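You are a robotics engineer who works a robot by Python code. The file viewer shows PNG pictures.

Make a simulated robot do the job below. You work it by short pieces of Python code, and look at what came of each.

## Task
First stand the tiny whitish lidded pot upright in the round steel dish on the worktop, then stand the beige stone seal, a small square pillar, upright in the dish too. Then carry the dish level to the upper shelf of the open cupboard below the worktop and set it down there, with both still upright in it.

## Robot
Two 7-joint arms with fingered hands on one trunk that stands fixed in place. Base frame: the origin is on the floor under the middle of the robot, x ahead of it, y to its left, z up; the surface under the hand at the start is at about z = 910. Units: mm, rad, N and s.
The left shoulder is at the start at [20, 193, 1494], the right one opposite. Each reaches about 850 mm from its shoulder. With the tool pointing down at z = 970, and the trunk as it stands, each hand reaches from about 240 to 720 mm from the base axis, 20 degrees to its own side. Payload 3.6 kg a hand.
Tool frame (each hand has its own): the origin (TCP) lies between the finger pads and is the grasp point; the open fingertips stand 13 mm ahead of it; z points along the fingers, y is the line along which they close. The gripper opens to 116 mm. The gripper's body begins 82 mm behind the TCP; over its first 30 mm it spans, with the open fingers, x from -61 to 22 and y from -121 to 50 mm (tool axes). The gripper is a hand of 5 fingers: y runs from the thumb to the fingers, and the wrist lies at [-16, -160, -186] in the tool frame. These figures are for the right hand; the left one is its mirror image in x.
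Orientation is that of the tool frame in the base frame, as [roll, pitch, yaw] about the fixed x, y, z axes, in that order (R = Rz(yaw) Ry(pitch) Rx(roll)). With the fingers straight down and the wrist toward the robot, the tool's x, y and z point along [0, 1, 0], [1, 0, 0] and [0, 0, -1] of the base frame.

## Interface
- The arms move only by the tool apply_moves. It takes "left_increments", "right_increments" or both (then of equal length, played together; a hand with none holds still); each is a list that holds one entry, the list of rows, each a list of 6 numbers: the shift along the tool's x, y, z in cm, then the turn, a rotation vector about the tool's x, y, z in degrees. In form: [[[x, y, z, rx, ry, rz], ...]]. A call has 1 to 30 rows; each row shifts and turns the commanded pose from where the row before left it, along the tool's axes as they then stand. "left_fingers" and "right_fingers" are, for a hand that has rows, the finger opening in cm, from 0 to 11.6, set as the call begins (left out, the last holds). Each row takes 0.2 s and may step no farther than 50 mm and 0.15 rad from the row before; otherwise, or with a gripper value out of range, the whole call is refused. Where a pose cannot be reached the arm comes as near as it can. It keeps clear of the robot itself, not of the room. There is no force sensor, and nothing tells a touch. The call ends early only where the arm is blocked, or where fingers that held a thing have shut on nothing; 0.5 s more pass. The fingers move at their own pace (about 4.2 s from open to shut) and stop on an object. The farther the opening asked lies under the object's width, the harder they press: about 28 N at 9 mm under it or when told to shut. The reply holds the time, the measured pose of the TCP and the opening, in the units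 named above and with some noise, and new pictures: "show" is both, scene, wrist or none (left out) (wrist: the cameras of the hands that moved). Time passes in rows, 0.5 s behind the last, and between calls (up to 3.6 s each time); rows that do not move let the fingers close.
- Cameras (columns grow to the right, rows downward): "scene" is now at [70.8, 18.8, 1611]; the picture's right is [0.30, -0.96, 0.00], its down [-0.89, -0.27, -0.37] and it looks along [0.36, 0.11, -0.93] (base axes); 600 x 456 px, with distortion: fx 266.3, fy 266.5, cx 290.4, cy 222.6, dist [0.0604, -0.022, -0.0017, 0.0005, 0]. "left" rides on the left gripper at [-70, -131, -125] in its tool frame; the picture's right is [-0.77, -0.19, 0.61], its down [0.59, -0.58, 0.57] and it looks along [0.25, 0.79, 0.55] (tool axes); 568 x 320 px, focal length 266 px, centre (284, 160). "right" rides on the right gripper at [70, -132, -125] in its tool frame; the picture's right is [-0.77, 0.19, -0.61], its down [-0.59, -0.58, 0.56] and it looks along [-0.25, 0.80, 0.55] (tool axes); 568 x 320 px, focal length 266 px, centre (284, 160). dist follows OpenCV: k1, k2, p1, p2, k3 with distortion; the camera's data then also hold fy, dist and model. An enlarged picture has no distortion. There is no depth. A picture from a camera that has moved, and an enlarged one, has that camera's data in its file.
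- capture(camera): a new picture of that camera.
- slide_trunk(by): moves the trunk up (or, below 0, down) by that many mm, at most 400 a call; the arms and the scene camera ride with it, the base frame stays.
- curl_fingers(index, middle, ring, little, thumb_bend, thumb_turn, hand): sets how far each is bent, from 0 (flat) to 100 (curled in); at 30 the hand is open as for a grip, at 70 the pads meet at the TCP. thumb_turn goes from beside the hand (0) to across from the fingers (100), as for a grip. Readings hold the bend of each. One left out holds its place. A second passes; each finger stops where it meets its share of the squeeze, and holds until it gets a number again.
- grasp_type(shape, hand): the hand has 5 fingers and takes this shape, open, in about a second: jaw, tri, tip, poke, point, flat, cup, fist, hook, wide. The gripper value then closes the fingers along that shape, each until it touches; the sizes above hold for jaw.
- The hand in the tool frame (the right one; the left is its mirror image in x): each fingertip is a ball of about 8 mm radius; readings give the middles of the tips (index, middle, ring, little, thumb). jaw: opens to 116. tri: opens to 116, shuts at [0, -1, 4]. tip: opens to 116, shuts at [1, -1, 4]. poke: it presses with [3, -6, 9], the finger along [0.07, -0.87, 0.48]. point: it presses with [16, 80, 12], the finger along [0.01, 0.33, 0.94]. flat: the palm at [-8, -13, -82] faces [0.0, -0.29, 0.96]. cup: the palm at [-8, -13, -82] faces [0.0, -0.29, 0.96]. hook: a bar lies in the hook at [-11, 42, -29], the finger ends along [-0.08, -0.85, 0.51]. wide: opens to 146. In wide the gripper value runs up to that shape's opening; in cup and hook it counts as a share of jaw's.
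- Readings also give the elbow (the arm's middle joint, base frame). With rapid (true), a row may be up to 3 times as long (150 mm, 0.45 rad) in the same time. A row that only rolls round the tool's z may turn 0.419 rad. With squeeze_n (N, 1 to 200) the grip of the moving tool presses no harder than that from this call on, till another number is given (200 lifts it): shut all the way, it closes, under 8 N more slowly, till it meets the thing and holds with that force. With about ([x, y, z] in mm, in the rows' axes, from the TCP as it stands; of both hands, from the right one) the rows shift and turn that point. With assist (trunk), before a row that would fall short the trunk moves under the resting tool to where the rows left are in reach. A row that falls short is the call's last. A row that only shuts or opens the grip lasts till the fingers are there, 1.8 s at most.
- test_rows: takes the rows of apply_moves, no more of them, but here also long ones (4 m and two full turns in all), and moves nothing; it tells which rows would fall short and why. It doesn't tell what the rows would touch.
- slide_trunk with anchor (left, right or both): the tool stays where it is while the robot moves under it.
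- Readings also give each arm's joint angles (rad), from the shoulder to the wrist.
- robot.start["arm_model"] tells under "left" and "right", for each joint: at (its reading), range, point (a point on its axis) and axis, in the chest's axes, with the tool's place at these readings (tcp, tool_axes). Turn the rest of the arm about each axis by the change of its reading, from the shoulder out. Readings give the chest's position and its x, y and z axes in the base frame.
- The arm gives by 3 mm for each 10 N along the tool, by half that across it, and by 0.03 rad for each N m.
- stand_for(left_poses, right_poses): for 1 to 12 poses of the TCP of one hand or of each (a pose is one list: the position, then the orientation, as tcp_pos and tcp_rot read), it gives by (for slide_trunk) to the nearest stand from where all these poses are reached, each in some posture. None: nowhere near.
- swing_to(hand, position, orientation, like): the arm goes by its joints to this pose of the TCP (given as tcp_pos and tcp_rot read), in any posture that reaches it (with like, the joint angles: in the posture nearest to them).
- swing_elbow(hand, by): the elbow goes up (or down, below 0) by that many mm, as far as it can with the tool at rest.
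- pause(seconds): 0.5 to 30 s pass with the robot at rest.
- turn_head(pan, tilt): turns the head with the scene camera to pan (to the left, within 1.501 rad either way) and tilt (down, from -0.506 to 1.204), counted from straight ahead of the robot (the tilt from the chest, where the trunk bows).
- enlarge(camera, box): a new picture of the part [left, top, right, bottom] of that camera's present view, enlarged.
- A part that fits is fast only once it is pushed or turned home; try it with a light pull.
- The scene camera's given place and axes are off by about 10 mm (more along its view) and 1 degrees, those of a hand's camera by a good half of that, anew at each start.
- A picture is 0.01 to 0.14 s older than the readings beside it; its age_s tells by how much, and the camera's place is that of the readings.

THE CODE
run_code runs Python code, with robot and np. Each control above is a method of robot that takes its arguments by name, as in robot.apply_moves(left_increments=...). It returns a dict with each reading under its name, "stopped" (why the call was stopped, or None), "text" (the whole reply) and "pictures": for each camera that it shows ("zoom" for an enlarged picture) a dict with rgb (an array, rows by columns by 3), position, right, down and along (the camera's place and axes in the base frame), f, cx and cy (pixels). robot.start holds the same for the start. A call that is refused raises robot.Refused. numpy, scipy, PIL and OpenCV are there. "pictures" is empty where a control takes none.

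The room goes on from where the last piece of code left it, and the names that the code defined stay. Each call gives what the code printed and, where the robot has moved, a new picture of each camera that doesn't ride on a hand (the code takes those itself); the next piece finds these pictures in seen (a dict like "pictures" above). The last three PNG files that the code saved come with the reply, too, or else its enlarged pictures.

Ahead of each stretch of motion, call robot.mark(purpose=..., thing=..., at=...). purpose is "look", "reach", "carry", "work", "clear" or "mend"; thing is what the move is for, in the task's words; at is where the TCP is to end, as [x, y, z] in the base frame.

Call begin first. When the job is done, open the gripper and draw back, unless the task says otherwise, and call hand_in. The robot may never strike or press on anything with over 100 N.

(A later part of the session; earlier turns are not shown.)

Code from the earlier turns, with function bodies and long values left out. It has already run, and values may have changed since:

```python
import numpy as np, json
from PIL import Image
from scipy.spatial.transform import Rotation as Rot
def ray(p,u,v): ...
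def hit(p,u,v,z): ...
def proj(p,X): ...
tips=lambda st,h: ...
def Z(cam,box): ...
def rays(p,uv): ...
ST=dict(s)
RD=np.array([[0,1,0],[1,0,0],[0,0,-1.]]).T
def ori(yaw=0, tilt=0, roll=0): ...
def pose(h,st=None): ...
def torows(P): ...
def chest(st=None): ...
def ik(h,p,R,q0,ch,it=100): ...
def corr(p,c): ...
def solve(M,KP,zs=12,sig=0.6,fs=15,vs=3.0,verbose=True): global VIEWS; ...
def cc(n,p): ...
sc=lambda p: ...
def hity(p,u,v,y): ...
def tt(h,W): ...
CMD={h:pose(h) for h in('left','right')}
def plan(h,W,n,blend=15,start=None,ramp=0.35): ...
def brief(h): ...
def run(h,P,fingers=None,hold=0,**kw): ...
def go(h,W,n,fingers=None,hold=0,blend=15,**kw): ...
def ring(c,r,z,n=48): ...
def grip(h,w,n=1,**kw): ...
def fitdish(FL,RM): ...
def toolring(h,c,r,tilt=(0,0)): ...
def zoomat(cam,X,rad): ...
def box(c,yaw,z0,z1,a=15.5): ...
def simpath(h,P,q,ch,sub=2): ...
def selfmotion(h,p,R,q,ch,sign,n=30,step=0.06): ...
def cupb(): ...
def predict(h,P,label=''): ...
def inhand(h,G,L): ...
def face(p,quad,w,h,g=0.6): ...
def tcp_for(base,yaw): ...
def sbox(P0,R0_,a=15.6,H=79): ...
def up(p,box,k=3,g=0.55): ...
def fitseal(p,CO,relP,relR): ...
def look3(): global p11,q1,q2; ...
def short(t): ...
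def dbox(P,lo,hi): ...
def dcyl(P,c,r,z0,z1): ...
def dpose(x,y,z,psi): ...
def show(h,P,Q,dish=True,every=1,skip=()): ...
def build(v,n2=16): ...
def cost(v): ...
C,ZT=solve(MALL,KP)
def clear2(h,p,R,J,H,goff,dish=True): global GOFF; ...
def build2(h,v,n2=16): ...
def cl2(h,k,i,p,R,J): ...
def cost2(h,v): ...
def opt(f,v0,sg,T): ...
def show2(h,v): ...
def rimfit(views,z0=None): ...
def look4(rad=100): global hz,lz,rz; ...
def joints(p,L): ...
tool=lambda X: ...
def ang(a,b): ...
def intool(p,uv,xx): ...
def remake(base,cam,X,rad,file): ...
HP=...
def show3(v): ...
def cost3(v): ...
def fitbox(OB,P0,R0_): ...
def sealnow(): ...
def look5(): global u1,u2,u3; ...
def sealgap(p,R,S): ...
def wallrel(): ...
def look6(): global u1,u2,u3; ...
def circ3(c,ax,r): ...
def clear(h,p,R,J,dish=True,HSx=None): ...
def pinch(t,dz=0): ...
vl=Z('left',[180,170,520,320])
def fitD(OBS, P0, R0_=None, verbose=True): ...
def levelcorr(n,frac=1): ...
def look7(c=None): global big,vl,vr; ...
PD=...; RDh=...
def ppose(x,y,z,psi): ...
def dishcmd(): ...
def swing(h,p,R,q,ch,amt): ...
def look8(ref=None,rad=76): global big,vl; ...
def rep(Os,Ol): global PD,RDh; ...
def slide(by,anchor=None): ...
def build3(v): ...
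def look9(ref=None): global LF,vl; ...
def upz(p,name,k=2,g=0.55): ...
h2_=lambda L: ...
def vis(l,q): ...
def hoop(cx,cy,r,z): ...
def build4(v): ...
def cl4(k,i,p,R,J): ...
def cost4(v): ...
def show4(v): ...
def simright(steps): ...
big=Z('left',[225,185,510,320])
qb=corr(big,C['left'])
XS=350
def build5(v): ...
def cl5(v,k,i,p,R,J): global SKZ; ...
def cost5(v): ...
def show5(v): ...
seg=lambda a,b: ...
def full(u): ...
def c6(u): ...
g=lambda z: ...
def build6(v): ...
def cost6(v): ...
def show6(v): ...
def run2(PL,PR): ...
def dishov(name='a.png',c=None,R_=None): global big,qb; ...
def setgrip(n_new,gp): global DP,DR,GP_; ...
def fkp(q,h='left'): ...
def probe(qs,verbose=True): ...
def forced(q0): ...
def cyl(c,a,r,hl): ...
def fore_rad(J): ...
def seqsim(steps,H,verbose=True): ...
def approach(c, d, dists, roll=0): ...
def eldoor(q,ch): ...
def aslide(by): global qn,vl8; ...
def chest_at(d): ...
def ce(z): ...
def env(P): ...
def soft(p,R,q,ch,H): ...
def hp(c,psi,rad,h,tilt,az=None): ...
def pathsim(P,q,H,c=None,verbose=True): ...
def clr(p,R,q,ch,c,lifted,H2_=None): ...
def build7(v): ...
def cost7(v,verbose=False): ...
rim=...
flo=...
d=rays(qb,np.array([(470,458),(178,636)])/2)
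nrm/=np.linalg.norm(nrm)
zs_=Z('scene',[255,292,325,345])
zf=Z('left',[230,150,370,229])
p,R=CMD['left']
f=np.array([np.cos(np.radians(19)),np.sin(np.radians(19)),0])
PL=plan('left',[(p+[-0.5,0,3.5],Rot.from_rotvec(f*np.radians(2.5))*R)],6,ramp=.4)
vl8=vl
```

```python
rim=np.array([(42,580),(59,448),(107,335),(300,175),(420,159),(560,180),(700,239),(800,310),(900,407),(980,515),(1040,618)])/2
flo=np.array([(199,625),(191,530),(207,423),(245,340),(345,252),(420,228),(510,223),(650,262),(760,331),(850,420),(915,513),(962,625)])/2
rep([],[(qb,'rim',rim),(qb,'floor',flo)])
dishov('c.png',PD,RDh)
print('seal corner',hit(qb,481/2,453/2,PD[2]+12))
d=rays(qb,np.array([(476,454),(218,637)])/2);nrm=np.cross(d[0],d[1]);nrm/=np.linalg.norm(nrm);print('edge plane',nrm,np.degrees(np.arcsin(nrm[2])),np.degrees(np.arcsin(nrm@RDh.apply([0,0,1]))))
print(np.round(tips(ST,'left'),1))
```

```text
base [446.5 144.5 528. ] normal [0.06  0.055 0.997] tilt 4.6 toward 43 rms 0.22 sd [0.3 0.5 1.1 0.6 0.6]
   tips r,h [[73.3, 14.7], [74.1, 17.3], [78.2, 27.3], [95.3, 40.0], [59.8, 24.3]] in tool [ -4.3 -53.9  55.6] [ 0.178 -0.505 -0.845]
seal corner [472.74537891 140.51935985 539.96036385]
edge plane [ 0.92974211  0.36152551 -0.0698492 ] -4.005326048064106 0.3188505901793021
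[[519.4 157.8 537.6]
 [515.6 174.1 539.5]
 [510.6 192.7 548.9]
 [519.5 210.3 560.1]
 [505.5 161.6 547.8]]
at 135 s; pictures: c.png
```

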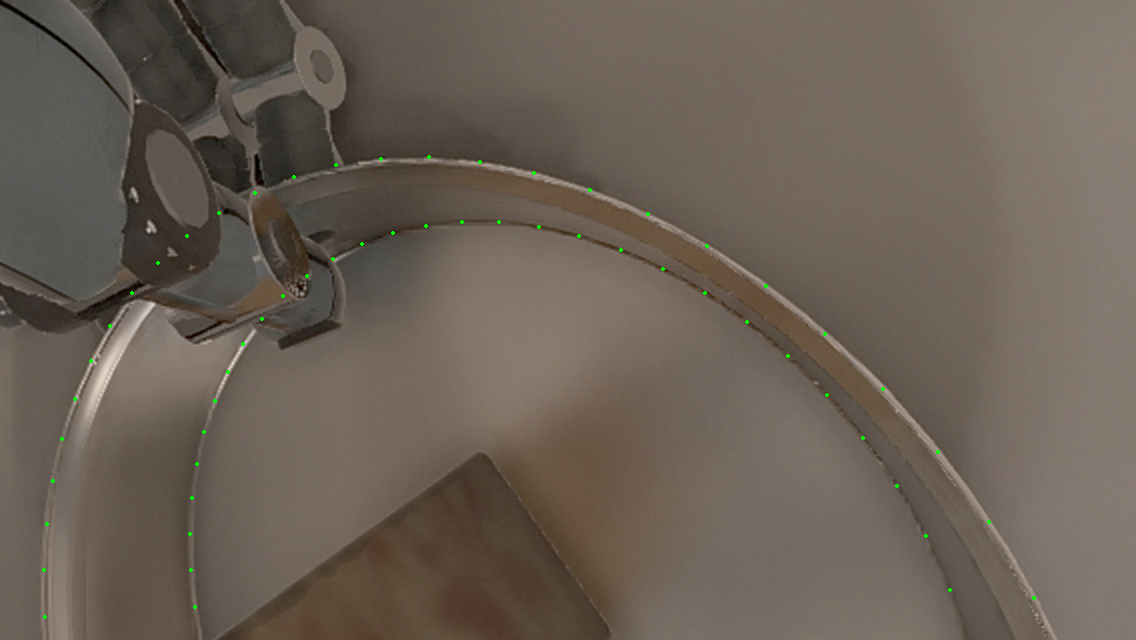

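```python
p,R=CMD['left'];lf=np.array([-f[1],f[0],0])
Rr=Rot.from_rotvec(-lf*np.radians(5.5)+f*np.radians(1.0))
print(np.round(Rr.apply(RDh.apply([0,0,1])),3))
PL=plan('left',[(p+[-1.5,-0.8,1.6],Rr*R)],6,ramp=.45)
pathsim(PL,np.array(ST['left_joint angles']),2,verbose=False)
r=run('left',PL);vl8=vl;look9(vl8);dishov('c.png',np.array([446.5,144.5,523.5]),Rot.identity())
```

```text
[-0.025  0.007  1.   ]
H 2 {'eldoor': 17, 'ftop': 41, 'frail': 21, 'wrail': 19, 'eltop': 18, 'upper-door': 20, 'upper-top': 19, 'elbow-hinge': 10}
["left joints allow a turn about the tool's z of: [1.222, -0.698]"]
left t 136.2 pos [515.4 166.6 546. ] err [-1.5  1.8 -0.5] [-0.3   0.31  0.32] w 2.8 bend [72.0, 71.0, 73.0, 72.0, 63.0, 100.0] 
 tips [[-10.3, 0.3, 4.5], [8.7, 1.6, 3.5], [26.9, -2.2, -1.1], [42.8, 3.6, -16.2], [-1.4, -15.0, 4.2]] 
 q [0.503, 0.209, -0.302, 1.368, -0.037, -1.456, 0.679] elbow [207.5, 232.1, 806.8] chest [53.7, 0.5, 1093.3] stopped None
if rigid: base [447.3 144.6 517.7] normal [-0.065 -0.084  0.994]
[('dish-shelf', -2), ('fore-rail', 6), ('hand-shelf', 6), ('elbow-door', 9), ('wrist-rail', 15), ('elbow-hinge', 21)]
at 136 s; pictures: scene, a.png, b.png, c.png
```

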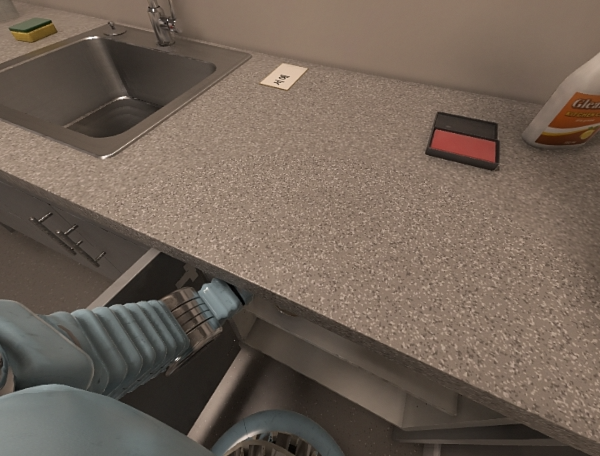

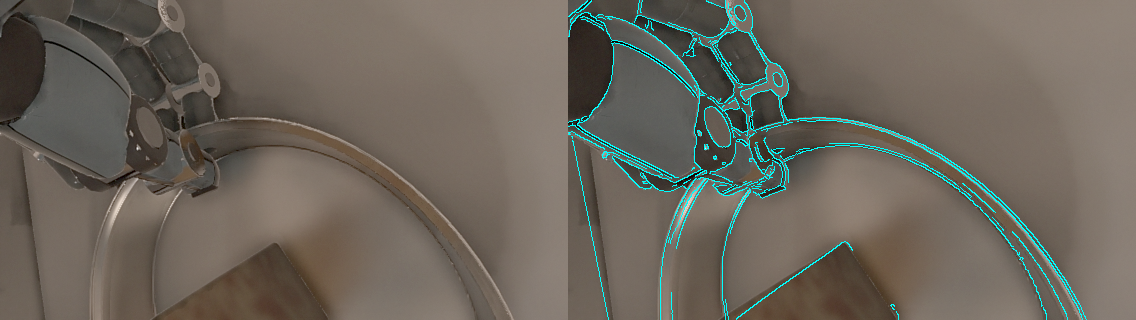

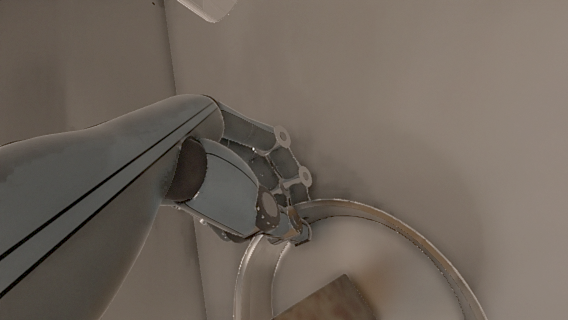

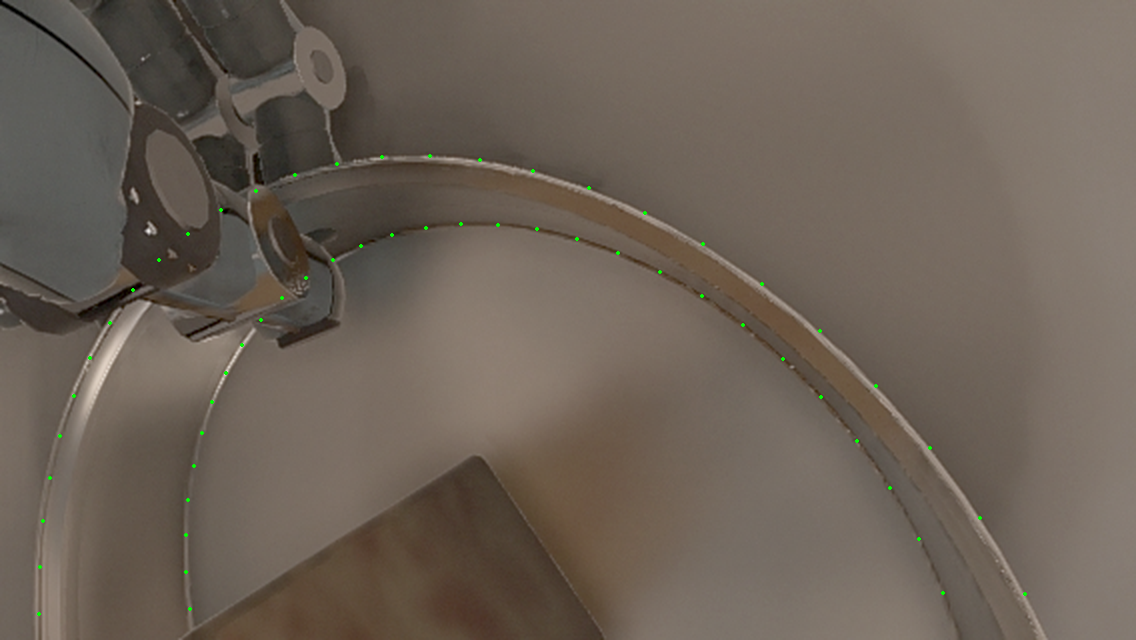

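```python
robot.mark(purpose='clear',thing='round steel dish',at=[300,0,595])
p,R=CMD['left'];dy=R.apply([0,-1,0])
PL=[(p,R)]+[(p+dy*s,R) for s in (1.5,3.5,5.0,5.5)]
r=run('left',PL,fingers=1.6,hold=1);vl8=vl;look9(vl8);dishov('c.png',np.array([446.5,144.5,523.5]),Rot.identity())
print(np.round(tips(ST,'left'),1))
```

```text
["left joints allow a turn about the tool's z of: [1.396, -0.873]"]
left t 137.7 pos [511.4 165.2 547.9] err [-1.   2.2 -1.2] [ 0.05 -0.24  0.21] w 15.8 bend [64.0, 64.0, 65.0, 65.0, 65.0, 100.0] 
 tips [[-7.7, 15.6, 4.8], [9.8, 15.9, 3.7], [26.4, 15.7, 0.0], [43.5, 19.6, -16.1], [-0.5, -17.3, 3.7]] 
 q [0.483, 0.208, -0.309, 1.403, -0.049, -1.468, 0.686] elbow [202.0, 234.4, 805.2] chest [53.5, 0.4, 1093.3] stopped None
if rigid: base [443.5 143.5 518.8] normal [-0.074 -0.09   0.993]
[('dish-shelf', -1), ('fore-rail', 7), ('hand-shelf', 9), ('elbow-door', 9), ('wrist-rail', 14), ('upper-door', 21)]
[[523.9 163.1 535. ]
 [519.6 179.7 538.7]
 [516.5 195.3 544.7]
 [522.8 212.8 559.6]
 [495.6 158.9 552.9]]
at 138 s; pictures: scene, a.png, b.png, c.png
```

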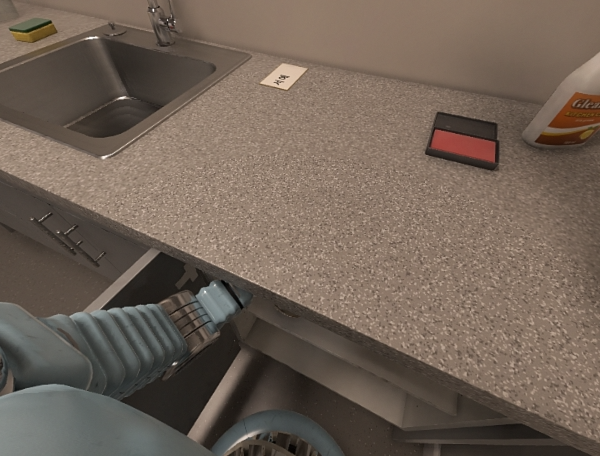

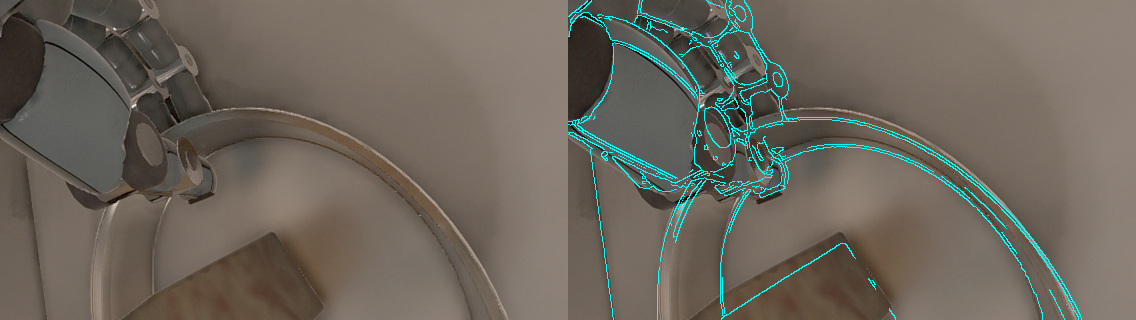

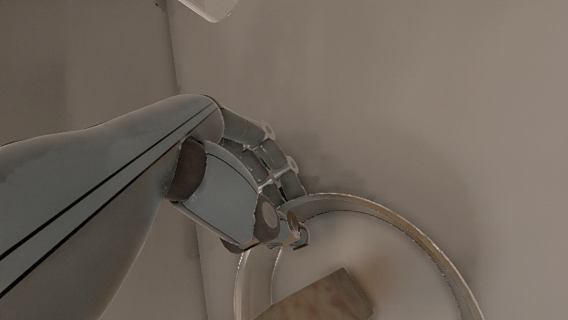

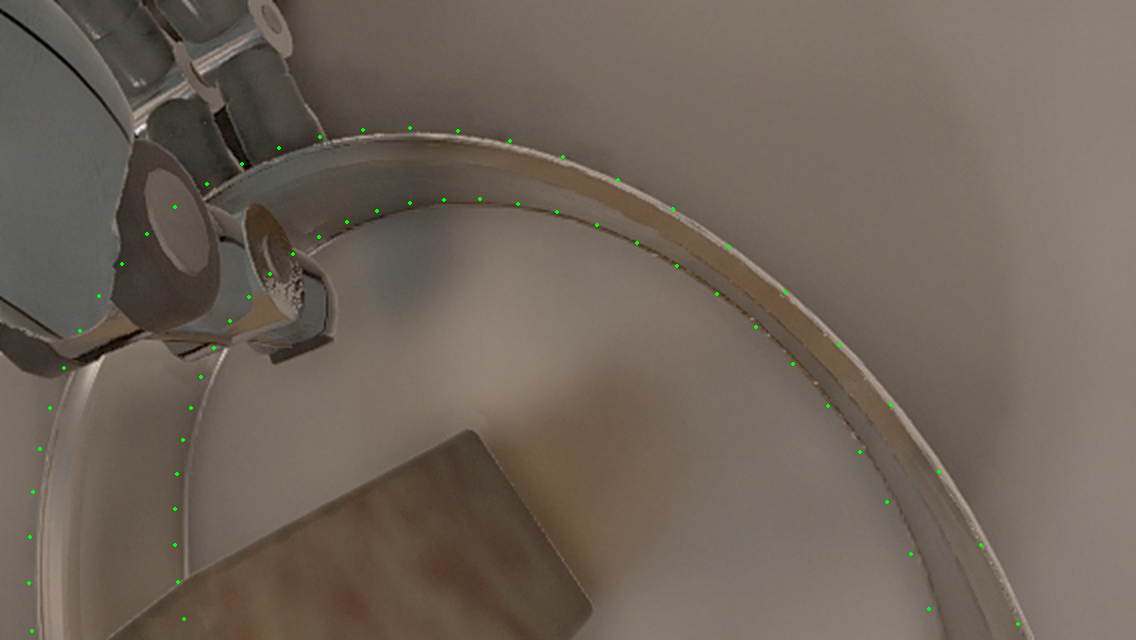

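```python
rim=np.array([(37,580),(48,465),(72,385),(260,165),(330,141),(420,134),(560,159),(700,228),(800,308),(900,420),(980,540),(1025,625)])/2
flo=np.array([(188,565),(188,465),(205,390),(320,248),(400,212),(480,202),(600,226),(720,293),(820,388),(890,490),(942,615)])/2
rep([],[(qb,'rim',rim),(qb,'floor',flo)])
s1=hit(qb,470/2,430/2,PD[2]+12);s2=hit(qb,593/2,610/2,PD[2]+12);print('seal corners',s1,s2,np.linalg.norm(s1-s2))
e1_=(s1-s2)/np.linalg.norm(s1-s2);e2_=np.array([-e1_[1],e1_[0],0]);SC=(s1+s2)/2+e2_*15.5;print('seal centre',SC,np.degrees(np.arctan2(e1_[1],e1_[0])))
pl,Rl=pose('left')
def hittool(p,u,v,x):
    o,d=ray(p,u,v);o=Rl.inv().apply(o-pl);d=Rl.inv().apply(d);return np.round(o+d*(x-o[0])/d[0],1)
for u,v,x in [(175,220,-14),(170,335,-12),(50,375,12),(270,255,-10),(295,325,-9),(190,360,9),(330,340,-6),(275,362,6)]: print((u,v),hittool(qb,u/2,v/2,x))
qL=corr(LF,C['left']);print('thumb base',hittool(qL,185,170,-18),hittool(qL,172,203,-5),'palm',hittool(qL,135,262,0))
print((Rl*Rot.from_matrix(RD).inv()).as_euler('ZXY',degrees=True))
```

```text
base [445.4 143.1 523.2] normal [-0.     0.019  1.   ] tilt 1.1 toward 90 rms 0.31 sd [0.3 0.6 1.1 0.6 0.7]
   tips r,h [[81.0, 12.2], [82.6, 16.2], [88.0, 22.5], [103.8, 37.7], [52.5, 30.0]] in tool [ -5.7 -49.2  54.8] [ 0.182 -0.471 -0.863]
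seal corners [470.77233239 138.83400974 535.20982054] [442.64653477 127.16226976 535.20982054] 30.45143684436775
seal centre [450.76843413 147.31437269 535.20982054] 22.537640140246054
(175, 220) [-14.  -34.2 -43.7]
(170, 335) [-12.  -52.1 -46. ]
(50, 375) [ 12.  -40.8 -40. ]
(270, 255) [-10.  -19.4 -12.3]
(295, 325) [ -9.  -30.3  -8.5]
(190, 360) [  9.  -27.1 -11.1]
(330, 340) [ -6.  -23.1   8.6]
(275, 362) [  6.  -19.5  10.3]
thumb base [-18.  -49.5 -97.9] [ -5.  -52.2 -92.5] palm [  0.  -75.9 -97.1]
[17.14310769  9.45380362 28.9683252 ]
at 138 s; pictures: none, as the robot has not moved
```

```python
ZS=523;cD=np.array([445.4,143.1,523.]);qn=np.array(ST['left_joint angles'])
base_=HP[:7]
HP2=np.vstack([base_,[[-12,44,-44,14],[10,45,-44,14],[30,44,-46,14],[48,38,-56,13],[-9,36,-10,12],[10,37,-10,12],[28,36,-14,12],[44,19.6,-16,9],[-7.7,15.6,4.8,8],[9.8,15.9,3.7,8],[26.4,15.7,0,8],[0,-34,-44,17],[0,-20,-12,11],[-0.5,-17.3,3.7,9],[0,-32,-90,22]]])
HPO=np.vstack([HP2,[[-9,66,5,9],[10,66,4,9],[28,67,0,9],[44,66,-20,9],[10,72,-20,12],[48,62,-45,12],[0,-67,4,9],[0,-62,-20,12],[0,-58,-50,17]]])
def build8(v):
    t1,p1,r1,x2,y2,z2,p2,t2,r2,xm,ym,zm,pm,tm,rm,y3,z3,p3,t3,r3=v
    p0,R0_=CMD['left'];u=np.r_[(pl-cD)[:2],0];u/=np.linalg.norm(u)
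    w1=(p0+u*8+[0,0,31],ori(p1,t1,r1));w2=(np.array([x2,y2,z2]),ori(p2,t2,r2));wm=(np.array([xm,ym,zm]),ori(pm,tm,rm));w3=(np.array([275,y3,z3]),ori(p3,t3,r3))
    return [plan('left',[w1],3,ramp=.05),plan('left',[w2],4,start=w1,ramp=.05),plan('left',[wm,w3],6,start=w2,ramp=.05)],[w1,w2,wm,w3]
def cost8(v,verbose=False,PP=None):
    PP=PP or build8(v)[0];q=qn;ch=chest();cost=0;X=[np.r_[CMD['left'][0],(CMD['left'][1]*ori(0,-30,0).inv()).as_rotvec()*200]]
    for k,P in enumerate(PP):
        for p,R in P[1:]:
            q=soft(p,R,ik('left',p,R,q,ch)[0],ch,2);cl,J=clr(p,R,q,ch,cD,k>0,HPO if k==2 else HP2)
            if k==1: cl['rim']+=10
            a=np.array(list(cl.values()));cost+=(np.maximum(25-a,0)**3).sum()/10+max(250-fore_rad(J),0)**2;X.append(np.r_[p,(R*ori(0,-30,0).inv()).as_rotvec()*200])
            if verbose: print(k,np.round(p),'el',np.round(J[3]),'wr',np.round(J[5]),np.round(q,2),[(n,round(x)) for x,n in sorted([(x,n) for n,x in cl.items()])[:4]],round(cl['seal']))
    return cost+3*np.linalg.norm(np.diff(X,axis=0),axis=1).sum()+(v[9]-400)**2
v0=[-14,20,-2,530,40,605,8,-8,-25,400,10,600,8,-20,-18,10,590,8,-30,-12]
V12=opt(cost8,v0,[3,3,3,15,10,6,5,4,5,3,10,6,5,4,4,12,8,6,4,4],55);cost8(V12,True)
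```

```text
10384.66695254596 [-15.  27. -16. 555.  32. 615.  14.  -9. -44. 393.  15. 602.   1. -11. -18.  -6. 588.  13. -48. -19.] [ 1.4  1.9  1.7 11.2  6.4  7.1  1.6  2.3  3.3  2.9  8.5  4.6  2.8  1.8  3.5 13.2  4.7  3.9  2.3  3.2]
0 [515. 164. 559.] el [174. 248. 796.] wr [446. 148. 795.] [ 0.39  0.24 -0.28  1.54 -0.02 -1.37  0.76] [('eldoor', 10), ('wrail', 12), ('seal', 13), ('upper-door', 14)] 13
0 [518. 165. 570.] el [140. 255. 789.] wr [416. 168. 795.] [ 0.28  0.24 -0.23  1.65 -0.02 -1.24  0.82] [('eldoor', 8), ('upper-door', 10), ('seal', 11), ('wrail', 13)] 11
0 [520. 166. 580.] el [110. 256. 785.] wr [390. 183. 789.] [ 0.19  0.23 -0.19  1.73 -0.01 -1.09  0.88] [('eldoor', 10), ('upper-door', 11), ('seal', 11), ('wrail', 20)] 11
1 [528. 134. 588.] el [107. 252. 784.] wr [387. 178. 785.] [ 0.18  0.22 -0.2   1.72  0.06 -0.99  0.87] [('seal', 14), ('eldoor', 15), ('upper-door', 16), ('rim', 25)] 14
1 [538.  98. 598.] el [108. 249. 783.] wr [386. 170. 778.] [ 0.18  0.21 -0.22  1.7   0.15 -0.87  0.86] [('eldoor', 18), ('upper-door', 19), ('seal', 29), ('frail', 32)] 29
1 [547.  63. 607.] el [112. 250. 784.] wr [387. 161. 767.] [ 0.2   0.22 -0.26  1.66  0.25 -0.73  0.86] [('eldoor', 16), ('upper-door', 18), ('seal', 40), ('frail', 43)] 40
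1 [555.  32. 615.] el [120. 250. 785.] wr [391. 151. 754.] [ 0.22  0.23 -0.31  1.59  0.35 -0.59  0.84] [('eldoor', 13), ('upper-door', 17), ('seal', 39), ('hand-rail', 50)] 39
2 [510.  27. 611.] el [ 90. 251. 782.] wr [357. 139. 769.] [ 0.13  0.23 -0.35  1.75  0.23 -0.72  0.82] [('eldoor', 14), ('upper-door', 18), ('seal', 29), ('rim', 39)] 29
2 [456.  22. 607.] el [ 59. 251. 782.] wr [317. 120. 785.] [ 0.04  0.23 -0.42  1.9   0.09 -0.87  0.78] [('eldoor', 16), ('upper-door', 21), ('frail', 28), ('seal', 29)] 29
2 [403.  16. 603.] el [ 31. 249. 785.] wr [277.  98. 798.] [-0.04  0.23 -0.52  2.02 -0.05 -1.01  0.74] [('eldoor', 20), ('seal', 25), ('upper-door', 25), ('rim', 29)] 25
2 [355.   8. 598.] el [ 29. 250. 785.] wr [271.  93. 813.] [-0.04  0.23 -0.54  2.08  0.05 -1.22  0.75] [('ftop', 18), ('rim', 18), ('eldoor', 19), ('upper-door', 25)] 38
2 [312.   1. 592.] el [ 36. 249. 784.] wr [277.  93. 818.] [-0.02  0.23 -0.54  2.08  0.19 -1.41  0.79] [('ftop', 12), ('shelf', 14), ('eldoor', 19), ('wrail', 20)] 66
2 [275.  -6. 588.] el [ 42. 249. 783.] wr [283.  92. 813.] [-0.01  0.23 -0.53  2.05  0.32 -1.53  0.84] [('shelf', 15), ('ftop', 17), ('eldoor', 18), ('wrail', 21)] 94
at 138 s; pictures: none, as the robot has not moved
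```

```python
camt={k:Rl.inv().apply(qL[k]) for k in ('right','down','along')};camp=Rl.inv().apply(qL['position']-pl)
def campose(p,R): return dict(position=p+R.apply(camp),f=266,cx=284,cy=160,**{k:R.apply(v) for k,v in camt.items()})
for (x,y,z,ps,t,ro) in [(280,0,590,8,-33,-22),(280,0,590,20,-25,-20),(280,10,585,20,-20,-15),(300,10,590,25,-15,-15),(300,10,590,15,-10,-15),(290,20,580,20,-20,-5),(275,-6,588,13,-48,-19),(400,15,598,5,-15,-20),(540,45,605,12,-10,-30)]:
    p,R=np.array([x,y,z],float),ori(ps,t,ro);cp=campose(p,R)
    print((x,y,z,ps,t,ro),'cam',np.round(cp['position']),'wr',np.round(p+R.apply([16,-160,-186])),np.round(proj(cp,[[407,130,555],[451,147,614],[445,143,535]])).tolist())
```

```text
(280, 0, 590, 8, -33, -22) cam [243.  -3. 783.] wr [233. 100. 809.] [[122.0, 154.0], [51.0, 90.0], [118.0, 136.0]]
(280, 0, 590, 20, -25, -20) cam [225. -27. 776.] wr [185.  67. 806.] [[167.0, 132.0], [124.0, 67.0], [170.0, 118.0]]
(280, 10, 585, 20, -20, -15) cam [217. -39. 764.] wr [173.  51. 803.] [[188.0, 135.0], [147.0, 75.0], [192.0, 122.0]]
(300, 10, 590, 25, -15, -15) cam [229. -52. 762.] wr [173.  31. 799.] [[206.0, 148.0], [173.0, 88.0], [212.0, 135.0]]
(300, 10, 590, 15, -10, -15) cam [207. -45. 754.] wr [161.  45. 790.] [[197.0, 170.0], [161.0, 115.0], [202.0, 159.0]]
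(290, 20, 580, 20, -20, -5) cam [237. -58. 752.] wr [196.  24. 807.] [[202.0, 141.0], [154.0, 86.0], [206.0, 126.0]]
(275, -6, 588, 13, -48, -19) cam [287. -10. 784.] wr [284.  93. 813.] [[88.0, 133.0], [-16.0, 63.0], [80.0, 108.0]]
(400, 15, 598, 5, -15, -20) cam [311.  -4. 772.] wr [286.  96. 800.] [[173.0, 276.0], [113.0, 210.0], [173.0, 247.0]]
(540, 45, 605, 12, -10, -30) cam [435.  38. 771.] wr [393. 136. 780.] [[153.0, 516.0], [85.0, 398.0], [163.0, 416.0]]
at 138 s; pictures: none, as the robot has not moved
```

```python
for (x,y,z,ps,t,ro) in [(420,15,598,15,-12,-20),(420,15,598,20,-12,-22),(410,15,598,22,-10,-24),(430,15,598,22,-12,-24),(410,15,598,28,-12,-26),(280,20,590,40,-30,-20),(270,30,590,45,-35,-20),(270,60,580,35,-35,-12),(270,40,585,50,-38,-15)]:
    p,R=np.array([x,y,z],float),ori(ps,t,ro);cp=campose(p,R)
    print((x,y,z,ps,t,ro),'cam',np.round(cp['position']),'wr',np.round(p+R.apply([16,-160,-186])),np.round(proj(cp,[[407,130,555],[451,147,614],[445,143,535]])).tolist())
print('open tips',np.round(proj(campose(pl,Rl),pl+Rl.apply([[-9,66,5],[-10,66,-20],[-12,55,-50],[0,-67,4],[0,-62,-20],[0,-58,-50]]))).tolist())
p0,R0_=CMD['left'];u=np.r_[(pl-cD)[:2],0];u/=np.linalg.norm(u)
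W1=[(p0+u*5+[0,0,17],ori(21,-21,2)),(p0+u*9+[0,0,33],ori(24,-15,-7)),(np.array([541,130,592.]),ori(21,-10,-17)),(np.array([535,35,604.]),ori(17,-10,-31)),(np.array([420,12,600.]),ori(18,-12,-26))]
PA=plan('left',W1,18,blend=14,ramp=.35)
PB=plan('left',[(np.array([345,8,596.]),ori(25,-22,-26)),(np.array([262,25,588.]),ori(42,-38,-22))],10,start=PA[-1],blend=20)
q=qn
for k,P in enumerate((PA,PB)):
  for p,R in P[1:]:
    q=soft(p,R,ik('left',p,R,q,chest())[0],chest(),2);cl,J=clr(p,R,q,chest(),cD,True,HPO if k else HP2);cl['rim']-=5;cl['seal']+=3
    T=p+[-1,2,-1]+R.apply([[-7.7,15.6,4.8],[9.8,15.9,3.7],[-0.5,-17.3,3.7]])-cD
    print(k,np.round(p),'el',np.round(J[3]),'wr',np.round(J[5]),round(q[6],2),[(n,round(x)) for x,n in sorted([(x,n) for n,x in cl.items()])[:5]],np.round(np.c_[np.hypot(T[:,0],T[:,1]),T[:,2]]).astype(int).tolist() if p[2]<596 and k==0 else '')
```

```text
(420, 15, 598, 15, -12, -20) cam [328. -23. 767.] wr [283.  70. 795.] [[173.0, 276.0], [126.0, 203.0], [181.0, 245.0]]
(420, 15, 598, 20, -12, -22) cam [330. -25. 767.] wr [277.  64. 792.] [[171.0, 263.0], [131.0, 188.0], [181.0, 234.0]]
(410, 15, 598, 22, -10, -24) cam [315. -26. 764.] wr [256.  61. 784.] [[173.0, 247.0], [140.0, 171.0], [185.0, 221.0]]
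(430, 15, 598, 22, -12, -24) cam [339. -23. 768.] wr [282.  66. 788.] [[164.0, 270.0], [127.0, 190.0], [176.0, 238.0]]
(410, 15, 598, 28, -12, -26) cam [321. -27. 767.] wr [255.  56. 784.] [[173.0, 234.0], [147.0, 156.0], [186.0, 208.0]]
(280, 20, 590, 40, -30, -20) cam [248. -14. 781.] wr [182.  65. 811.] [[218.0, 92.0], [193.0, 15.0], [223.0, 76.0]]
(270, 30, 590, 45, -35, -20) cam [251.   6. 784.] wr [183.  82. 814.] [[232.0, 72.0], [211.0, -12.0], [237.0, 54.0]]
(270, 60, 580, 35, -35, -12) cam [263.  17. 771.] wr [212. 100. 815.] [[233.0, 74.0], [193.0, -10.0], [234.0, 55.0]]
(270, 40, 585, 50, -38, -15) cam [272.  11. 779.] wr [202.  82. 818.] [[249.0, 57.0], [228.0, -36.0], [255.0, 36.0]]
open tips [[284.0, 161.0], [267.0, 144.0], [246.0, 127.0], [315.0, 316.0], [286.0, 293.0], [243.0, 265.0]]
0 [513. 163. 549.] el [205. 236. 805.] wr [472. 126. 789.] 0.7 [('rim', -18), ('shelf', 4), ('wrail', 16), ('seal', 17), ('eldoor', 18)] [[81, 13], [83, 16], [53, 30]]
0 [513. 163. 551.] el [201. 238. 804.] wr [469. 128. 791.] 0.71 [('rim', -16), ('shelf', 7), ('wrail', 15), ('eldoor', 17), ('seal', 18)] [[82, 14], [83, 18], [53, 32]]
0 [514. 164. 555.] el [192. 242. 802.] wr [460. 132. 793.] 0.73 [('rim', -13), ('shelf', 12), ('wrail', 12), ('eldoor', 13), ('frail', 17)] [[83, 19], [85, 22], [54, 35]]
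0 [516. 164. 562.] el [177. 248. 797.] wr [445. 139. 797.] 0.76 [('rim', -7), ('wrail', 9), ('eldoor', 9), ('frail', 13), ('upper-door', 14)] [[86, 27], [87, 29], [56, 41]]
0 [519. 165. 572.] el [156. 254. 792.] wr [426. 150. 799.] 0.81 [('rim', 2), ('wrail', 6), ('eldoor', 6), ('upper-door', 10), ('frail', 11)] [[90, 38], [90, 39], [58, 50]]
0 [523. 161. 582.] el [135. 257. 788.] wr [408. 160. 799.] 0.85 [('eldoor', 5), ('wrail', 7), ('upper-door', 9), ('frail', 11), ('rim', 11)] [[95, 50], [93, 49], [62, 59]]
0 [533. 144. 588.] el [126. 254. 786.] wr [400. 159. 794.] 0.88 [('eldoor', 9), ('upper-door', 12), ('wrail', 12), ('frail', 16), ('rim', 16)] [[103, 58], [99, 55], [71, 64]]
0 [540. 121. 593.] el [122. 250. 785.] wr [394. 153. 789.] 0.9 [('eldoor', 14), ('upper-door', 17), ('wrail', 19), ('frail', 21), ('rim', 21)] [[113, 64], [105, 60], [81, 69]]
0 [539.  95. 596.] el [120. 249. 784.] wr [389. 142. 786.] 0.94 [('eldoor', 14), ('upper-door', 17), ('wrail', 22), ('frail', 24), ('rim', 26)] 
0 [537.  68. 600.] el [121. 250. 785.] wr [385. 131. 783.] 1.0 [('eldoor', 12), ('upper-door', 16), ('wrail', 26), ('frail', 27), ('rim', 29)] 
0 [532.  41. 603.] el [119. 249. 784.] wr [377. 118. 778.] 1.05 [('eldoor', 12), ('upper-door', 18), ('wrail', 31), ('frail', 32), ('rim', 34)] 
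0 [505.  29. 603.] el [100. 250. 782.] wr [351. 106. 779.] 1.1 [('eldoor', 13), ('upper-door', 19), ('rim', 25), ('wrail', 29), ('seal', 30)] 
0 [476.  23. 602.] el [ 79. 249. 782.] wr [325.  97. 782.] 1.13 [('eldoor', 14), ('rim', 20), ('upper-door', 21), ('wrail', 25), ('seal', 27)] 
0 [452.  18. 601.] el [ 62. 250. 782.] wr [303.  90. 784.] 1.15 [('eldoor', 15), ('rim', 19), ('seal', 19), ('upper-door', 22), ('wrail', 25)] 
0 [435.  15. 601.] el [ 50. 250. 783.] wr [288.  84. 785.] 1.17 [('seal', 15), ('eldoor', 16), ('rim', 19), ('upper-door', 23), ('wrail', 31)] 
0 [425.  13. 600.] el [ 43. 249. 783.] wr [278.  81. 786.] 1.18 [('seal', 15), ('eldoor', 17), ('rim', 20), ('upper-door', 24), ('wrail', 35)] 
0 [421.  12. 600.] el [ 41. 250. 784.] wr [275.  80. 787.] 1.19 [('seal', 16), ('eldoor', 16), ('rim', 20), ('upper-door', 24), ('wrail', 37)] 
0 [420.  12. 600.] el [ 40. 250. 784.] wr [274.  79. 787.] 1.19 [('seal', 16), ('eldoor', 16), ('rim', 20), ('upper-door', 24), ('wrail', 37)] 
1 [418.  12. 600.] el [ 39. 250. 784.] wr [273.  79. 787.] 1.19 [('rim', 14), ('seal', 16), ('eldoor', 17), ('upper-door', 24), ('wrail', 38)] 
1 [408.  11. 599.] el [ 32. 250. 785.] wr [266.  79. 789.] 1.19 [('rim', 12), ('seal', 17), ('eldoor', 17), ('upper-door', 24), ('shelf', 41)] 
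1 [387.  10. 598.] el [ 18. 250. 787.] wr [252.  80. 792.] 1.19 [('rim', 7), ('seal', 18), ('eldoor', 18), ('upper-door', 26), ('shelf', 37)] 
1 [361.   9. 597.] el [  0. 250. 791.] wr [235.  80. 796.] 1.2 [('rim', 3), ('eldoor', 20), ('upper-door', 27), ('seal', 29), ('shelf', 32)] 
1 [336.  11. 595.] el [-16. 250. 795.] wr [220.  82. 800.] 1.23 [('rim', 11), ('eldoor', 22), ('fore-skirt', 26), ('shelf', 26), ('upper-door', 28)] 
1 [313.  15. 593.] el [-31. 250. 800.] wr [207.  86. 804.] 1.26 [('fore-skirt', 20), ('shelf', 20), ('rim', 23), ('eldoor', 24), ('upper-door', 30)] 
1 [290.  19. 591.] el [-46. 249. 805.] wr [196.  90. 807.] 1.29 [('fore-skirt', 16), ('shelf', 22), ('eldoor', 25), ('upper-door', 32), ('rim', 39)] 
1 [272.  23. 589.] el [-57. 250. 810.] wr [187.  94. 809.] 1.31 [('fore-skirt', 13), ('eldoor', 26), ('shelf', 29), ('upper-door', 32), ('rim', 53)] 
1 [263.  25. 588.] el [-63. 250. 813.] wr [183.  96. 809.] 1.32 [('fore-skirt', 11), ('eldoor', 27), ('upper-door', 33), ('shelf', 34), ('hand-skirt', 52)] 
1 [262.  25. 588.] el [-64. 249. 813.] wr [182.  97. 809.] 1.32 [('fore-skirt', 11), ('eldoor', 27), ('upper-door', 33), ('shelf', 35), ('hand-skirt', 52)]
at 138 s; pictures: none, as the robot has not moved
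```

```python
def build9(v,n1=14,n2=5,ramp=.05):
    ta,pa,ra,t1,p1,r1,x2,y2,z2,p2,t2,r2,xm,ym,zm,pm,tm,rm,y3,z3,p3,t3,r3=v
    W=[(p0+u*4+[0,0,17],ori(pa,ta,ra)),(p0+u*9+[0,0,35],ori(p1,t1,r1)),(np.array([x2,y2,z2]),ori(p2,t2,r2)),(np.array([xm,ym,zm]),ori(pm,tm,rm))]
    PA=plan('left',W,n1,blend=10,ramp=ramp);PB=plan('left',[(np.array([300,y3,z3]),ori(p3,t3,r3))],n2,start=PA[-1],ramp=ramp)
    return PA,PB
def cost9(v,verbose=False,PP=None):
    PA,PB=PP or build9(v);q=qn;ch=chest();cost=0;X=[np.r_[p0,(R0_*ori(0,-30,0).inv()).as_rotvec()*200]]
    for k,P in enumerate((PA,PB)):
        for p,R in P[1:]:
            q=soft(p,R,ik('left',p,R,q,ch)[0],ch,2);cl,J=clr(p,R,q,ch,cD,np.linalg.norm(p-p0)>45,HPO if k else HP2)
            a=np.array(list(cl.values()));cost+=(np.maximum(25-a,0)**3).sum()/10+max(243-fore_rad(J),0)**2*10;X.append(np.r_[p,(R*ori(0,-30,0).inv()).as_rotvec()*200])
            if verbose:
                T=p+[-1,2,-1]+R.apply([[-7.7,15.6,4.8],[9.8,15.9,3.7],[26.4,15.7,0],[-0.5,-17.3,3.7]])-cD
                print(k,np.round(p),'el',np.round(J[3]),'wr',np.round(J[5]),round(q[6],2),round(fore_rad(J)),[(n,round(x)) for x,n in sorted([(x,n) for n,x in cl.items()])[:4]],np.round(np.c_[np.hypot(T[:,0],T[:,1]),T[:,2]]).astype(int).tolist() if p[2]<592 and k==0 else '')
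    uv=proj(campose(*PA[-1]),[[407,130,555]])[0]
    if verbose: print(uv)
    return cost+2*np.linalg.norm(np.diff(X,axis=0),axis=1).sum()+max(145-uv[0],0)**2*3+max(uv[1]-290,0)**2*3+max(v[18]+40,0)**2+max(v[1]-27,0)**2*100+max(-5-v[2],0)**2*100
v0=[-20,25,-1,-14,29,-12,545,40,606,15,-10,-32,440,10,598,12,-16,-24,-40,610,5,-45,-45]
V13=opt(cost9,v0,[1.5,2,2,2,2,3,10,10,5,4,3,4,10,8,5,4,3,3,10,8,6,4,4],80)
PA,PB=build9(V13,19,10,.35);cost9(V13,True,(PA,PB))
```

```text
9264.970108208841 [-30.  20.  -2. -17.  28. -23. 567.  24. 592.   5. -16. -36. 412.   5. 601.   9. -22. -30. -75. 609.  18. -60. -40.] [ 2.1  1.4  1.5  1.1  1.3  2.8 13.   7.8  4.3  2.8  2.9  3.3 10.2  7.1  4.2  1.8  1.4  2.1  9.2  5.8  3.8  3.   2.5]
0 [513. 163. 549.] el [205. 236. 806.] wr [472. 127. 790.] 0.7 303 [('seal', 14), ('wrail', 16), ('eldoor', 18), ('frail', 20)] [[81, 12], [83, 16], [88, 22], [53, 30]]
0 [513. 163. 551.] el [203. 238. 805.] wr [472. 132. 792.] 0.69 304 [('wrail', 14), ('seal', 15), ('eldoor', 16), ('frail', 18)] [[81, 14], [83, 18], [88, 23], [53, 32]]
0 [514. 163. 555.] el [198. 243. 804.] wr [470. 144. 797.] 0.68 304 [('wrail', 11), ('eldoor', 12), ('frail', 13), ('seal', 16)] [[82, 19], [84, 21], [89, 26], [54, 37]]
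0 [515. 164. 563.] el [190. 250. 802.] wr [466. 165. 804.] 0.67 305 [('wrail', 6), ('frail', 6), ('eldoor', 7), ('upper-door', 10)] [[84, 27], [85, 28], [90, 31], [56, 44]]
0 [517. 165. 570.] el [167. 256. 796.] wr [447. 184. 805.] 0.69 298 [('eldoor', 4), ('frail', 5), ('upper-door', 6), ('wrail', 7)] [[87, 36], [87, 34], [91, 36], [58, 51]]
0 [519. 165. 577.] el [135. 258. 788.] wr [418. 199. 798.] 0.73 284 [('eldoor', 7), ('upper-door', 8), ('frail', 12), ('wrail', 15)] [[91, 44], [89, 41], [92, 40], [59, 56]]
0 [522. 162. 584.] el [103. 253. 783.] wr [389. 209. 786.] 0.77 268 [('upper-door', 15), ('seal', 15), ('eldoor', 16), ('frail', 24)] [[94, 54], [91, 48], [92, 45], [61, 61]]
0 [532. 133. 586.] el [113. 253. 784.] wr [398. 200. 781.] 0.72 271 [('upper-door', 15), ('eldoor', 15), ('rim', 15), ('seal', 17)] [[103, 57], [96, 50], [92, 46], [70, 64]]
0 [541. 103. 588.] el [128. 252. 786.] wr [411. 189. 777.] 0.66 276 [('eldoor', 13), ('upper-door', 14), ('rim', 26), ('seal', 30)] [[120, 59], [111, 52], [104, 47], [89, 65]]
0 [551.  73. 589.] el [146. 251. 789.] wr [425. 178. 772.] 0.6 283 [('eldoor', 12), ('upper-door', 14), ('frail', 38), ('wrail', 38)] [[143, 61], [133, 53], [124, 47], [114, 67]]
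0 [561.  42. 591.] el [165. 249. 794.] wr [441. 167. 767.] 0.52 291 [('eldoor', 11), ('upper-door', 14), ('wrail', 41), ('shelf', 41)] [[169, 64], [159, 55], [149, 48], [140, 68]]
0 [545.  21. 593.] el [161. 250. 793.] wr [433. 154. 767.] 0.52 289 [('eldoor', 9), ('upper-door', 13), ('wrail', 40), ('frail', 43)] 
0 [509.  17. 595.] el [131. 249. 786.] wr [401. 145. 775.] 0.59 275 [('eldoor', 13), ('upper-door', 16), ('wrail', 33), ('frail', 35)] 
0 [475.  13. 597.] el [104. 249. 783.] wr [371. 137. 782.] 0.64 264 [('eldoor', 15), ('upper-door', 19), ('seal', 22), ('rim', 25)] 
0 [448.   9. 599.] el [ 83. 250. 782.] wr [347. 131. 788.] 0.68 256 [('eldoor', 16), ('seal', 18), ('upper-door', 20), ('rim', 21)] 
0 [428.   7. 600.] el [ 68. 250. 782.] wr [330. 126. 792.] 0.7 248 [('eldoor', 18), ('frail', 19), ('seal', 21), ('upper-door', 21)] 
0 [417.   5. 601.] el [ 60. 250. 782.] wr [320. 123. 794.] 0.72 245 [('eldoor', 18), ('frail', 18), ('upper-door', 22), ('seal', 24)] 
0 [412.   5. 601.] el [ 56. 250. 782.] wr [316. 122. 795.] 0.72 242 [('frail', 18), ('eldoor', 18), ('upper-door', 22), ('rim', 25)] 
0 [412.   5. 601.] el [ 56. 250. 782.] wr [315. 122. 795.] 0.72 242 [('frail', 18), ('eldoor', 19), ('upper-door', 23), ('rim', 26)] 
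1 [411.   4. 601.] el [ 56. 250. 782.] wr [315. 122. 795.] 0.72 242 [('frail', 18), ('eldoor', 18), ('rim', 21), ('upper-door', 22)] 
1 [404.  -1. 602.] el [ 57. 251. 782.] wr [316. 122. 796.] 0.72 243 [('frail', 17), ('eldoor', 17), ('upper-door', 21), ('rim', 22)] 
1 [390. -11. 603.] el [ 59. 252. 782.] wr [317. 121. 797.] 0.72 245 [('eldoor', 16), ('frail', 16), ('upper-door', 20), ('rim', 23)] 
1 [373. -23. 604.] el [ 62. 252. 782.] wr [319. 120. 797.] 0.71 246 [('eldoor', 15), ('frail', 16), ('upper-door', 19), ('wrail', 22)] 
1 [356. -35. 605.] el [ 64. 252. 782.] wr [321. 118. 794.] 0.71 246 [('eldoor', 15), ('frail', 17), ('wrail', 20), ('upper-door', 20)] 
1 [339. -48. 606.] el [ 67. 250. 782.] wr [323. 115. 790.] 0.7 245 [('eldoor', 17), ('shelf', 19), ('wrail', 19), ('frail', 21)] 
1 [322. -60. 607.] el [ 70. 250. 782.] wr [325. 111. 784.] 0.7 246 [('eldoor', 16), ('shelf', 16), ('upper-door', 21), ('wrail', 21)] 
1 [308. -70. 608.] el [ 74. 249. 782.] wr [326. 108. 778.] 0.71 246 [('shelf', 14), ('eldoor', 16), ('upper-door', 21), ('wrail', 25)] 
1 [301. -74. 609.] el [ 76. 250. 782.] wr [326. 105. 775.] 0.71 247 [('shelf', 12), ('eldoor', 14), ('upper-door', 20), ('wrail', 27)] 
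1 [300. -75. 609.] el [ 76. 250. 782.] wr [327. 105. 774.] 0.71 247 [('shelf', 12), ('eldoor', 15), ('upper-door', 21), ('wrail', 28)] 
[138.94433382 285.38332373]
at 138 s; pictures: none, as the robot has not moved
```

```python
def wall(X):
    D=X-cD;P=np.c_[np.hypot(D[:,0],D[:,1]),D[:,2]];a=np.array([65.,13.]);b=np.array([74.2,39.]);t=np.clip((P-a)@(b-a)/((b-a)@(b-a)),0,1)
    return np.linalg.norm(P-a-t[:,None]*(b-a),axis=1)-1.3
def W10(v):
    xa,ya,ta,pa,ra,xb,yb,t1,p1,r1=v
    return [(p0+[xa,ya,17],ori(pa,ta,ra)),(p0+[xb,yb,35],ori(p1,t1,r1)),(np.array([556,28,598.]),ori(10,-14,-34)),(np.array([412,3,602.]),ori(10,-21,-30))]
def ev(P,verbose,q=None,HH=None):
    q=qn if q is None else q;ch=chest();cost=0;HH=HP2 if HH is None else HH
    for p,R in P[1:]:
        q=soft(p,R,ik('left',p,R,q,ch)[0],ch,2);cl,J=clr(p,R,q,ch,cD,False,HH)
        X=p+[-1,2,-1]+R.apply(HH[:,:3]);cl['wall']=(wall(X)-HH[:,3]).min()+5;cl['shelf']=(dbox(X,[XS,-263,ZS-18],[885,309,ZS])-HH[:,3]).min()+10
        a=np.array(list(cl.values()));cost+=(np.maximum(20-a,0)**4).sum()/50
        if verbose: print(np.round(p),'el',np.round(J[3]),'wr',np.round(J[5]),round(q[6],2),round(fore_rad(J)),[(n,round(x)) for x,n in sorted([(x,n) for n,x in cl.items()])[:5]])
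    return cost,q
def c10(v):
    W=W10(v);A=plan('left',W[:1],4,ramp=.01);B=plan('left',W[1:2],4,start=W[0],ramp=.01);C_=plan('left',W[2:3],8,start=W[1],ramp=.01)
    return ev(A+B[1:]+C_[1:4]+C_[5:6]+C_[8:9],False)[0]+sum((W[i][1]*([R0_]+[w[1] for w in W])[i].inv()).magnitude()**2*1500 for i in range(3))
V14=opt(c10,[5,-3,-20,24,2,12,-10,-13,28,-8],[2,4,2,3,3,3,6,2,3,4],60)
PA=plan('left',W10(V14),20,blend=8,ramp=.35);_,qe_=ev(PA,True)
```

```text
2099.133324894199 [  8.  -3. -27.  30. -15.  22. -17. -17.  27. -23.] [0.7 2.4 1.  0.9 1.7 1.6 3.5 1.5 1.4 1.7]
[512. 163. 549.] el [205. 236. 805.] wr [472. 127. 789.] 0.7 303 [('wall', 10), ('shelf', 13), ('seal', 14), ('wrail', 16), ('eldoor', 18)]
[513. 163. 550.] el [203. 237. 805.] wr [471. 130. 790.] 0.7 303 [('wall', 10), ('shelf', 14), ('seal', 14), ('wrail', 16), ('eldoor', 17)]
[514. 163. 551.] el [197. 240. 803.] wr [468. 137. 792.] 0.71 301 [('wall', 10), ('wrail', 15), ('seal', 15), ('eldoor', 16), ('shelf', 16)]
[515. 162. 554.] el [188. 243. 800.] wr [462. 150. 794.] 0.73 298 [('wall', 11), ('wrail', 14), ('eldoor', 14), ('frail', 16), ('seal', 16)]
[517. 161. 558.] el [174. 247. 796.] wr [452. 167. 796.] 0.75 294 [('wall', 11), ('eldoor', 12), ('wrail', 14), ('frail', 14), ('upper-door', 15)]
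[519. 160. 563.] el [156. 250. 792.] wr [439. 188. 795.] 0.77 287 [('wall', 11), ('eldoor', 13), ('upper-door', 13), ('frail', 15), ('seal', 17)]
[525. 155. 573.] el [135. 249. 787.] wr [420. 196. 791.] 0.79 277 [('wall', 11), ('upper-door', 16), ('eldoor', 16), ('seal', 17), ('frail', 19)]
[534. 143. 584.] el [118. 249. 784.] wr [402. 191. 785.] 0.82 270 [('wall', 17), ('upper-door', 17), ('eldoor', 18), ('seal', 20), ('frail', 25)]
[540. 116. 588.] el [123. 249. 785.] wr [404. 180. 783.] 0.8 272 [('eldoor', 17), ('upper-door', 17), ('wall', 22), ('seal', 26), ('frail', 27)]
[545.  88. 591.] el [132. 250. 786.] wr [409. 168. 780.] 0.78 276 [('eldoor', 14), ('upper-door', 15), ('frail', 30), ('wall', 31), ('wrail', 37)]
[550.  60. 594.] el [142. 250. 788.] wr [415. 157. 776.] 0.75 280 [('eldoor', 12), ('upper-door', 15), ('frail', 34), ('wrail', 39), ('wall', 44)]
[553.  31. 598.] el [152. 250. 791.] wr [421. 144. 772.] 0.73 285 [('eldoor', 10), ('upper-door', 14), ('frail', 38), ('wrail', 41), ('seal', 48)]
[523.  22. 599.] el [131. 250. 786.] wr [397. 137. 776.] 0.74 276 [('eldoor', 11), ('upper-door', 15), ('frail', 34), ('wrail', 37), ('seal', 42)]
[492.  17. 600.] el [108. 251. 783.] wr [372. 131. 782.] 0.76 267 [('eldoor', 12), ('upper-door', 16), ('seal', 27), ('wall', 28), ('frail', 28)]
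[464.  12. 601.] el [ 88. 251. 782.] wr [349. 126. 786.] 0.77 258 [('eldoor', 14), ('upper-door', 18), ('seal', 21), ('wall', 22), ('frail', 24)]
[441.   8. 601.] el [ 72. 251. 782.] wr [331. 122. 790.] 0.77 250 [('eldoor', 15), ('upper-door', 20), ('frail', 20), ('seal', 21), ('wall', 22)]
[425.   5. 602.] el [ 61. 251. 782.] wr [318. 119. 792.] 0.78 244 [('eldoor', 16), ('frail', 20), ('upper-door', 21), ('wall', 23), ('seal', 24)]
[416.   4. 602.] el [ 55. 251. 783.] wr [311. 117. 794.] 0.78 241 [('eldoor', 17), ('frail', 21), ('upper-door', 22), ('wall', 25), ('wrail', 27)]
[413.   3. 602.] el [ 52. 251. 783.] wr [308. 116. 794.] 0.78 239 [('eldoor', 17), ('upper-door', 22), ('frail', 22), ('wall', 26), ('wrail', 26)]
[412.   3. 602.] el [ 52. 251. 783.] wr [308. 116. 794.] 0.78 239 [('eldoor', 17), ('upper-door', 22), ('frail', 22), ('wall', 26), ('wrail', 26)]
at 138 s; pictures: none, as the robot has not moved
```

```python
W=W10(V14);W[-1]=(np.array([414,3,602.]),ori(10,-22,-31))
PA=plan('left',W,23,blend=8,ramp=.35);rows=np.array(torows(PA));print(np.linalg.norm(rows[:,3:],axis=1).max(),np.linalg.norm(rows[:,:3],axis=1).max())
robot.mark(purpose='clear',thing='round steel dish',at=[414,3,602])
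r=run('left',PA)
qn=np.array(ST['left_joint angles']);print(np.round(fkp(qn)[1][3]),{k:round(x) for k,x in eldoor(qn,chest()).items()})
LF=robot.capture(camera='left')['pictures']['left'];Image.fromarray(g(LF)).save('a.png')
zv=Z('left',[70,205,275,320]);qv=corr(zv,C['left']);Image.fromarray(g(zv)).resize((1136,640),Image.LANCZOS).save('b.png')
```

```text
7.310555273876718 2.7832608552324536
["left joints allow a turn about the tool's z of: [0.524, -0.349]"]
left t 142.6 pos [414.6   4.6 598.8] err [ 0.6  1.6 -3.2] [-0.01 -0.27  0.25] w 15.9 bend [64.0, 64.0, 65.0, 65.0, 65.0, 100.0] 
 tips [[-7.7, 15.6, 4.8], [9.8, 15.9, 3.7], [26.4, 15.7, 0.0], [43.5, 19.6, -16.1], [-0.5, -17.3, 3.7]] 
 q [0.014, 0.201, -0.394, 1.936, 0.258, -1.025, 0.724] elbow [52.1, 243.4, 782.2] chest [51.4, 0.2, 1093.1] stopped None
[ 48. 244. 781.] {'eldoor': 23, 'ftop': 38, 'frail': 23, 'wrail': 31, 'eltop': 187}
at 143 s; pictures: scene, a.png, b.png
```

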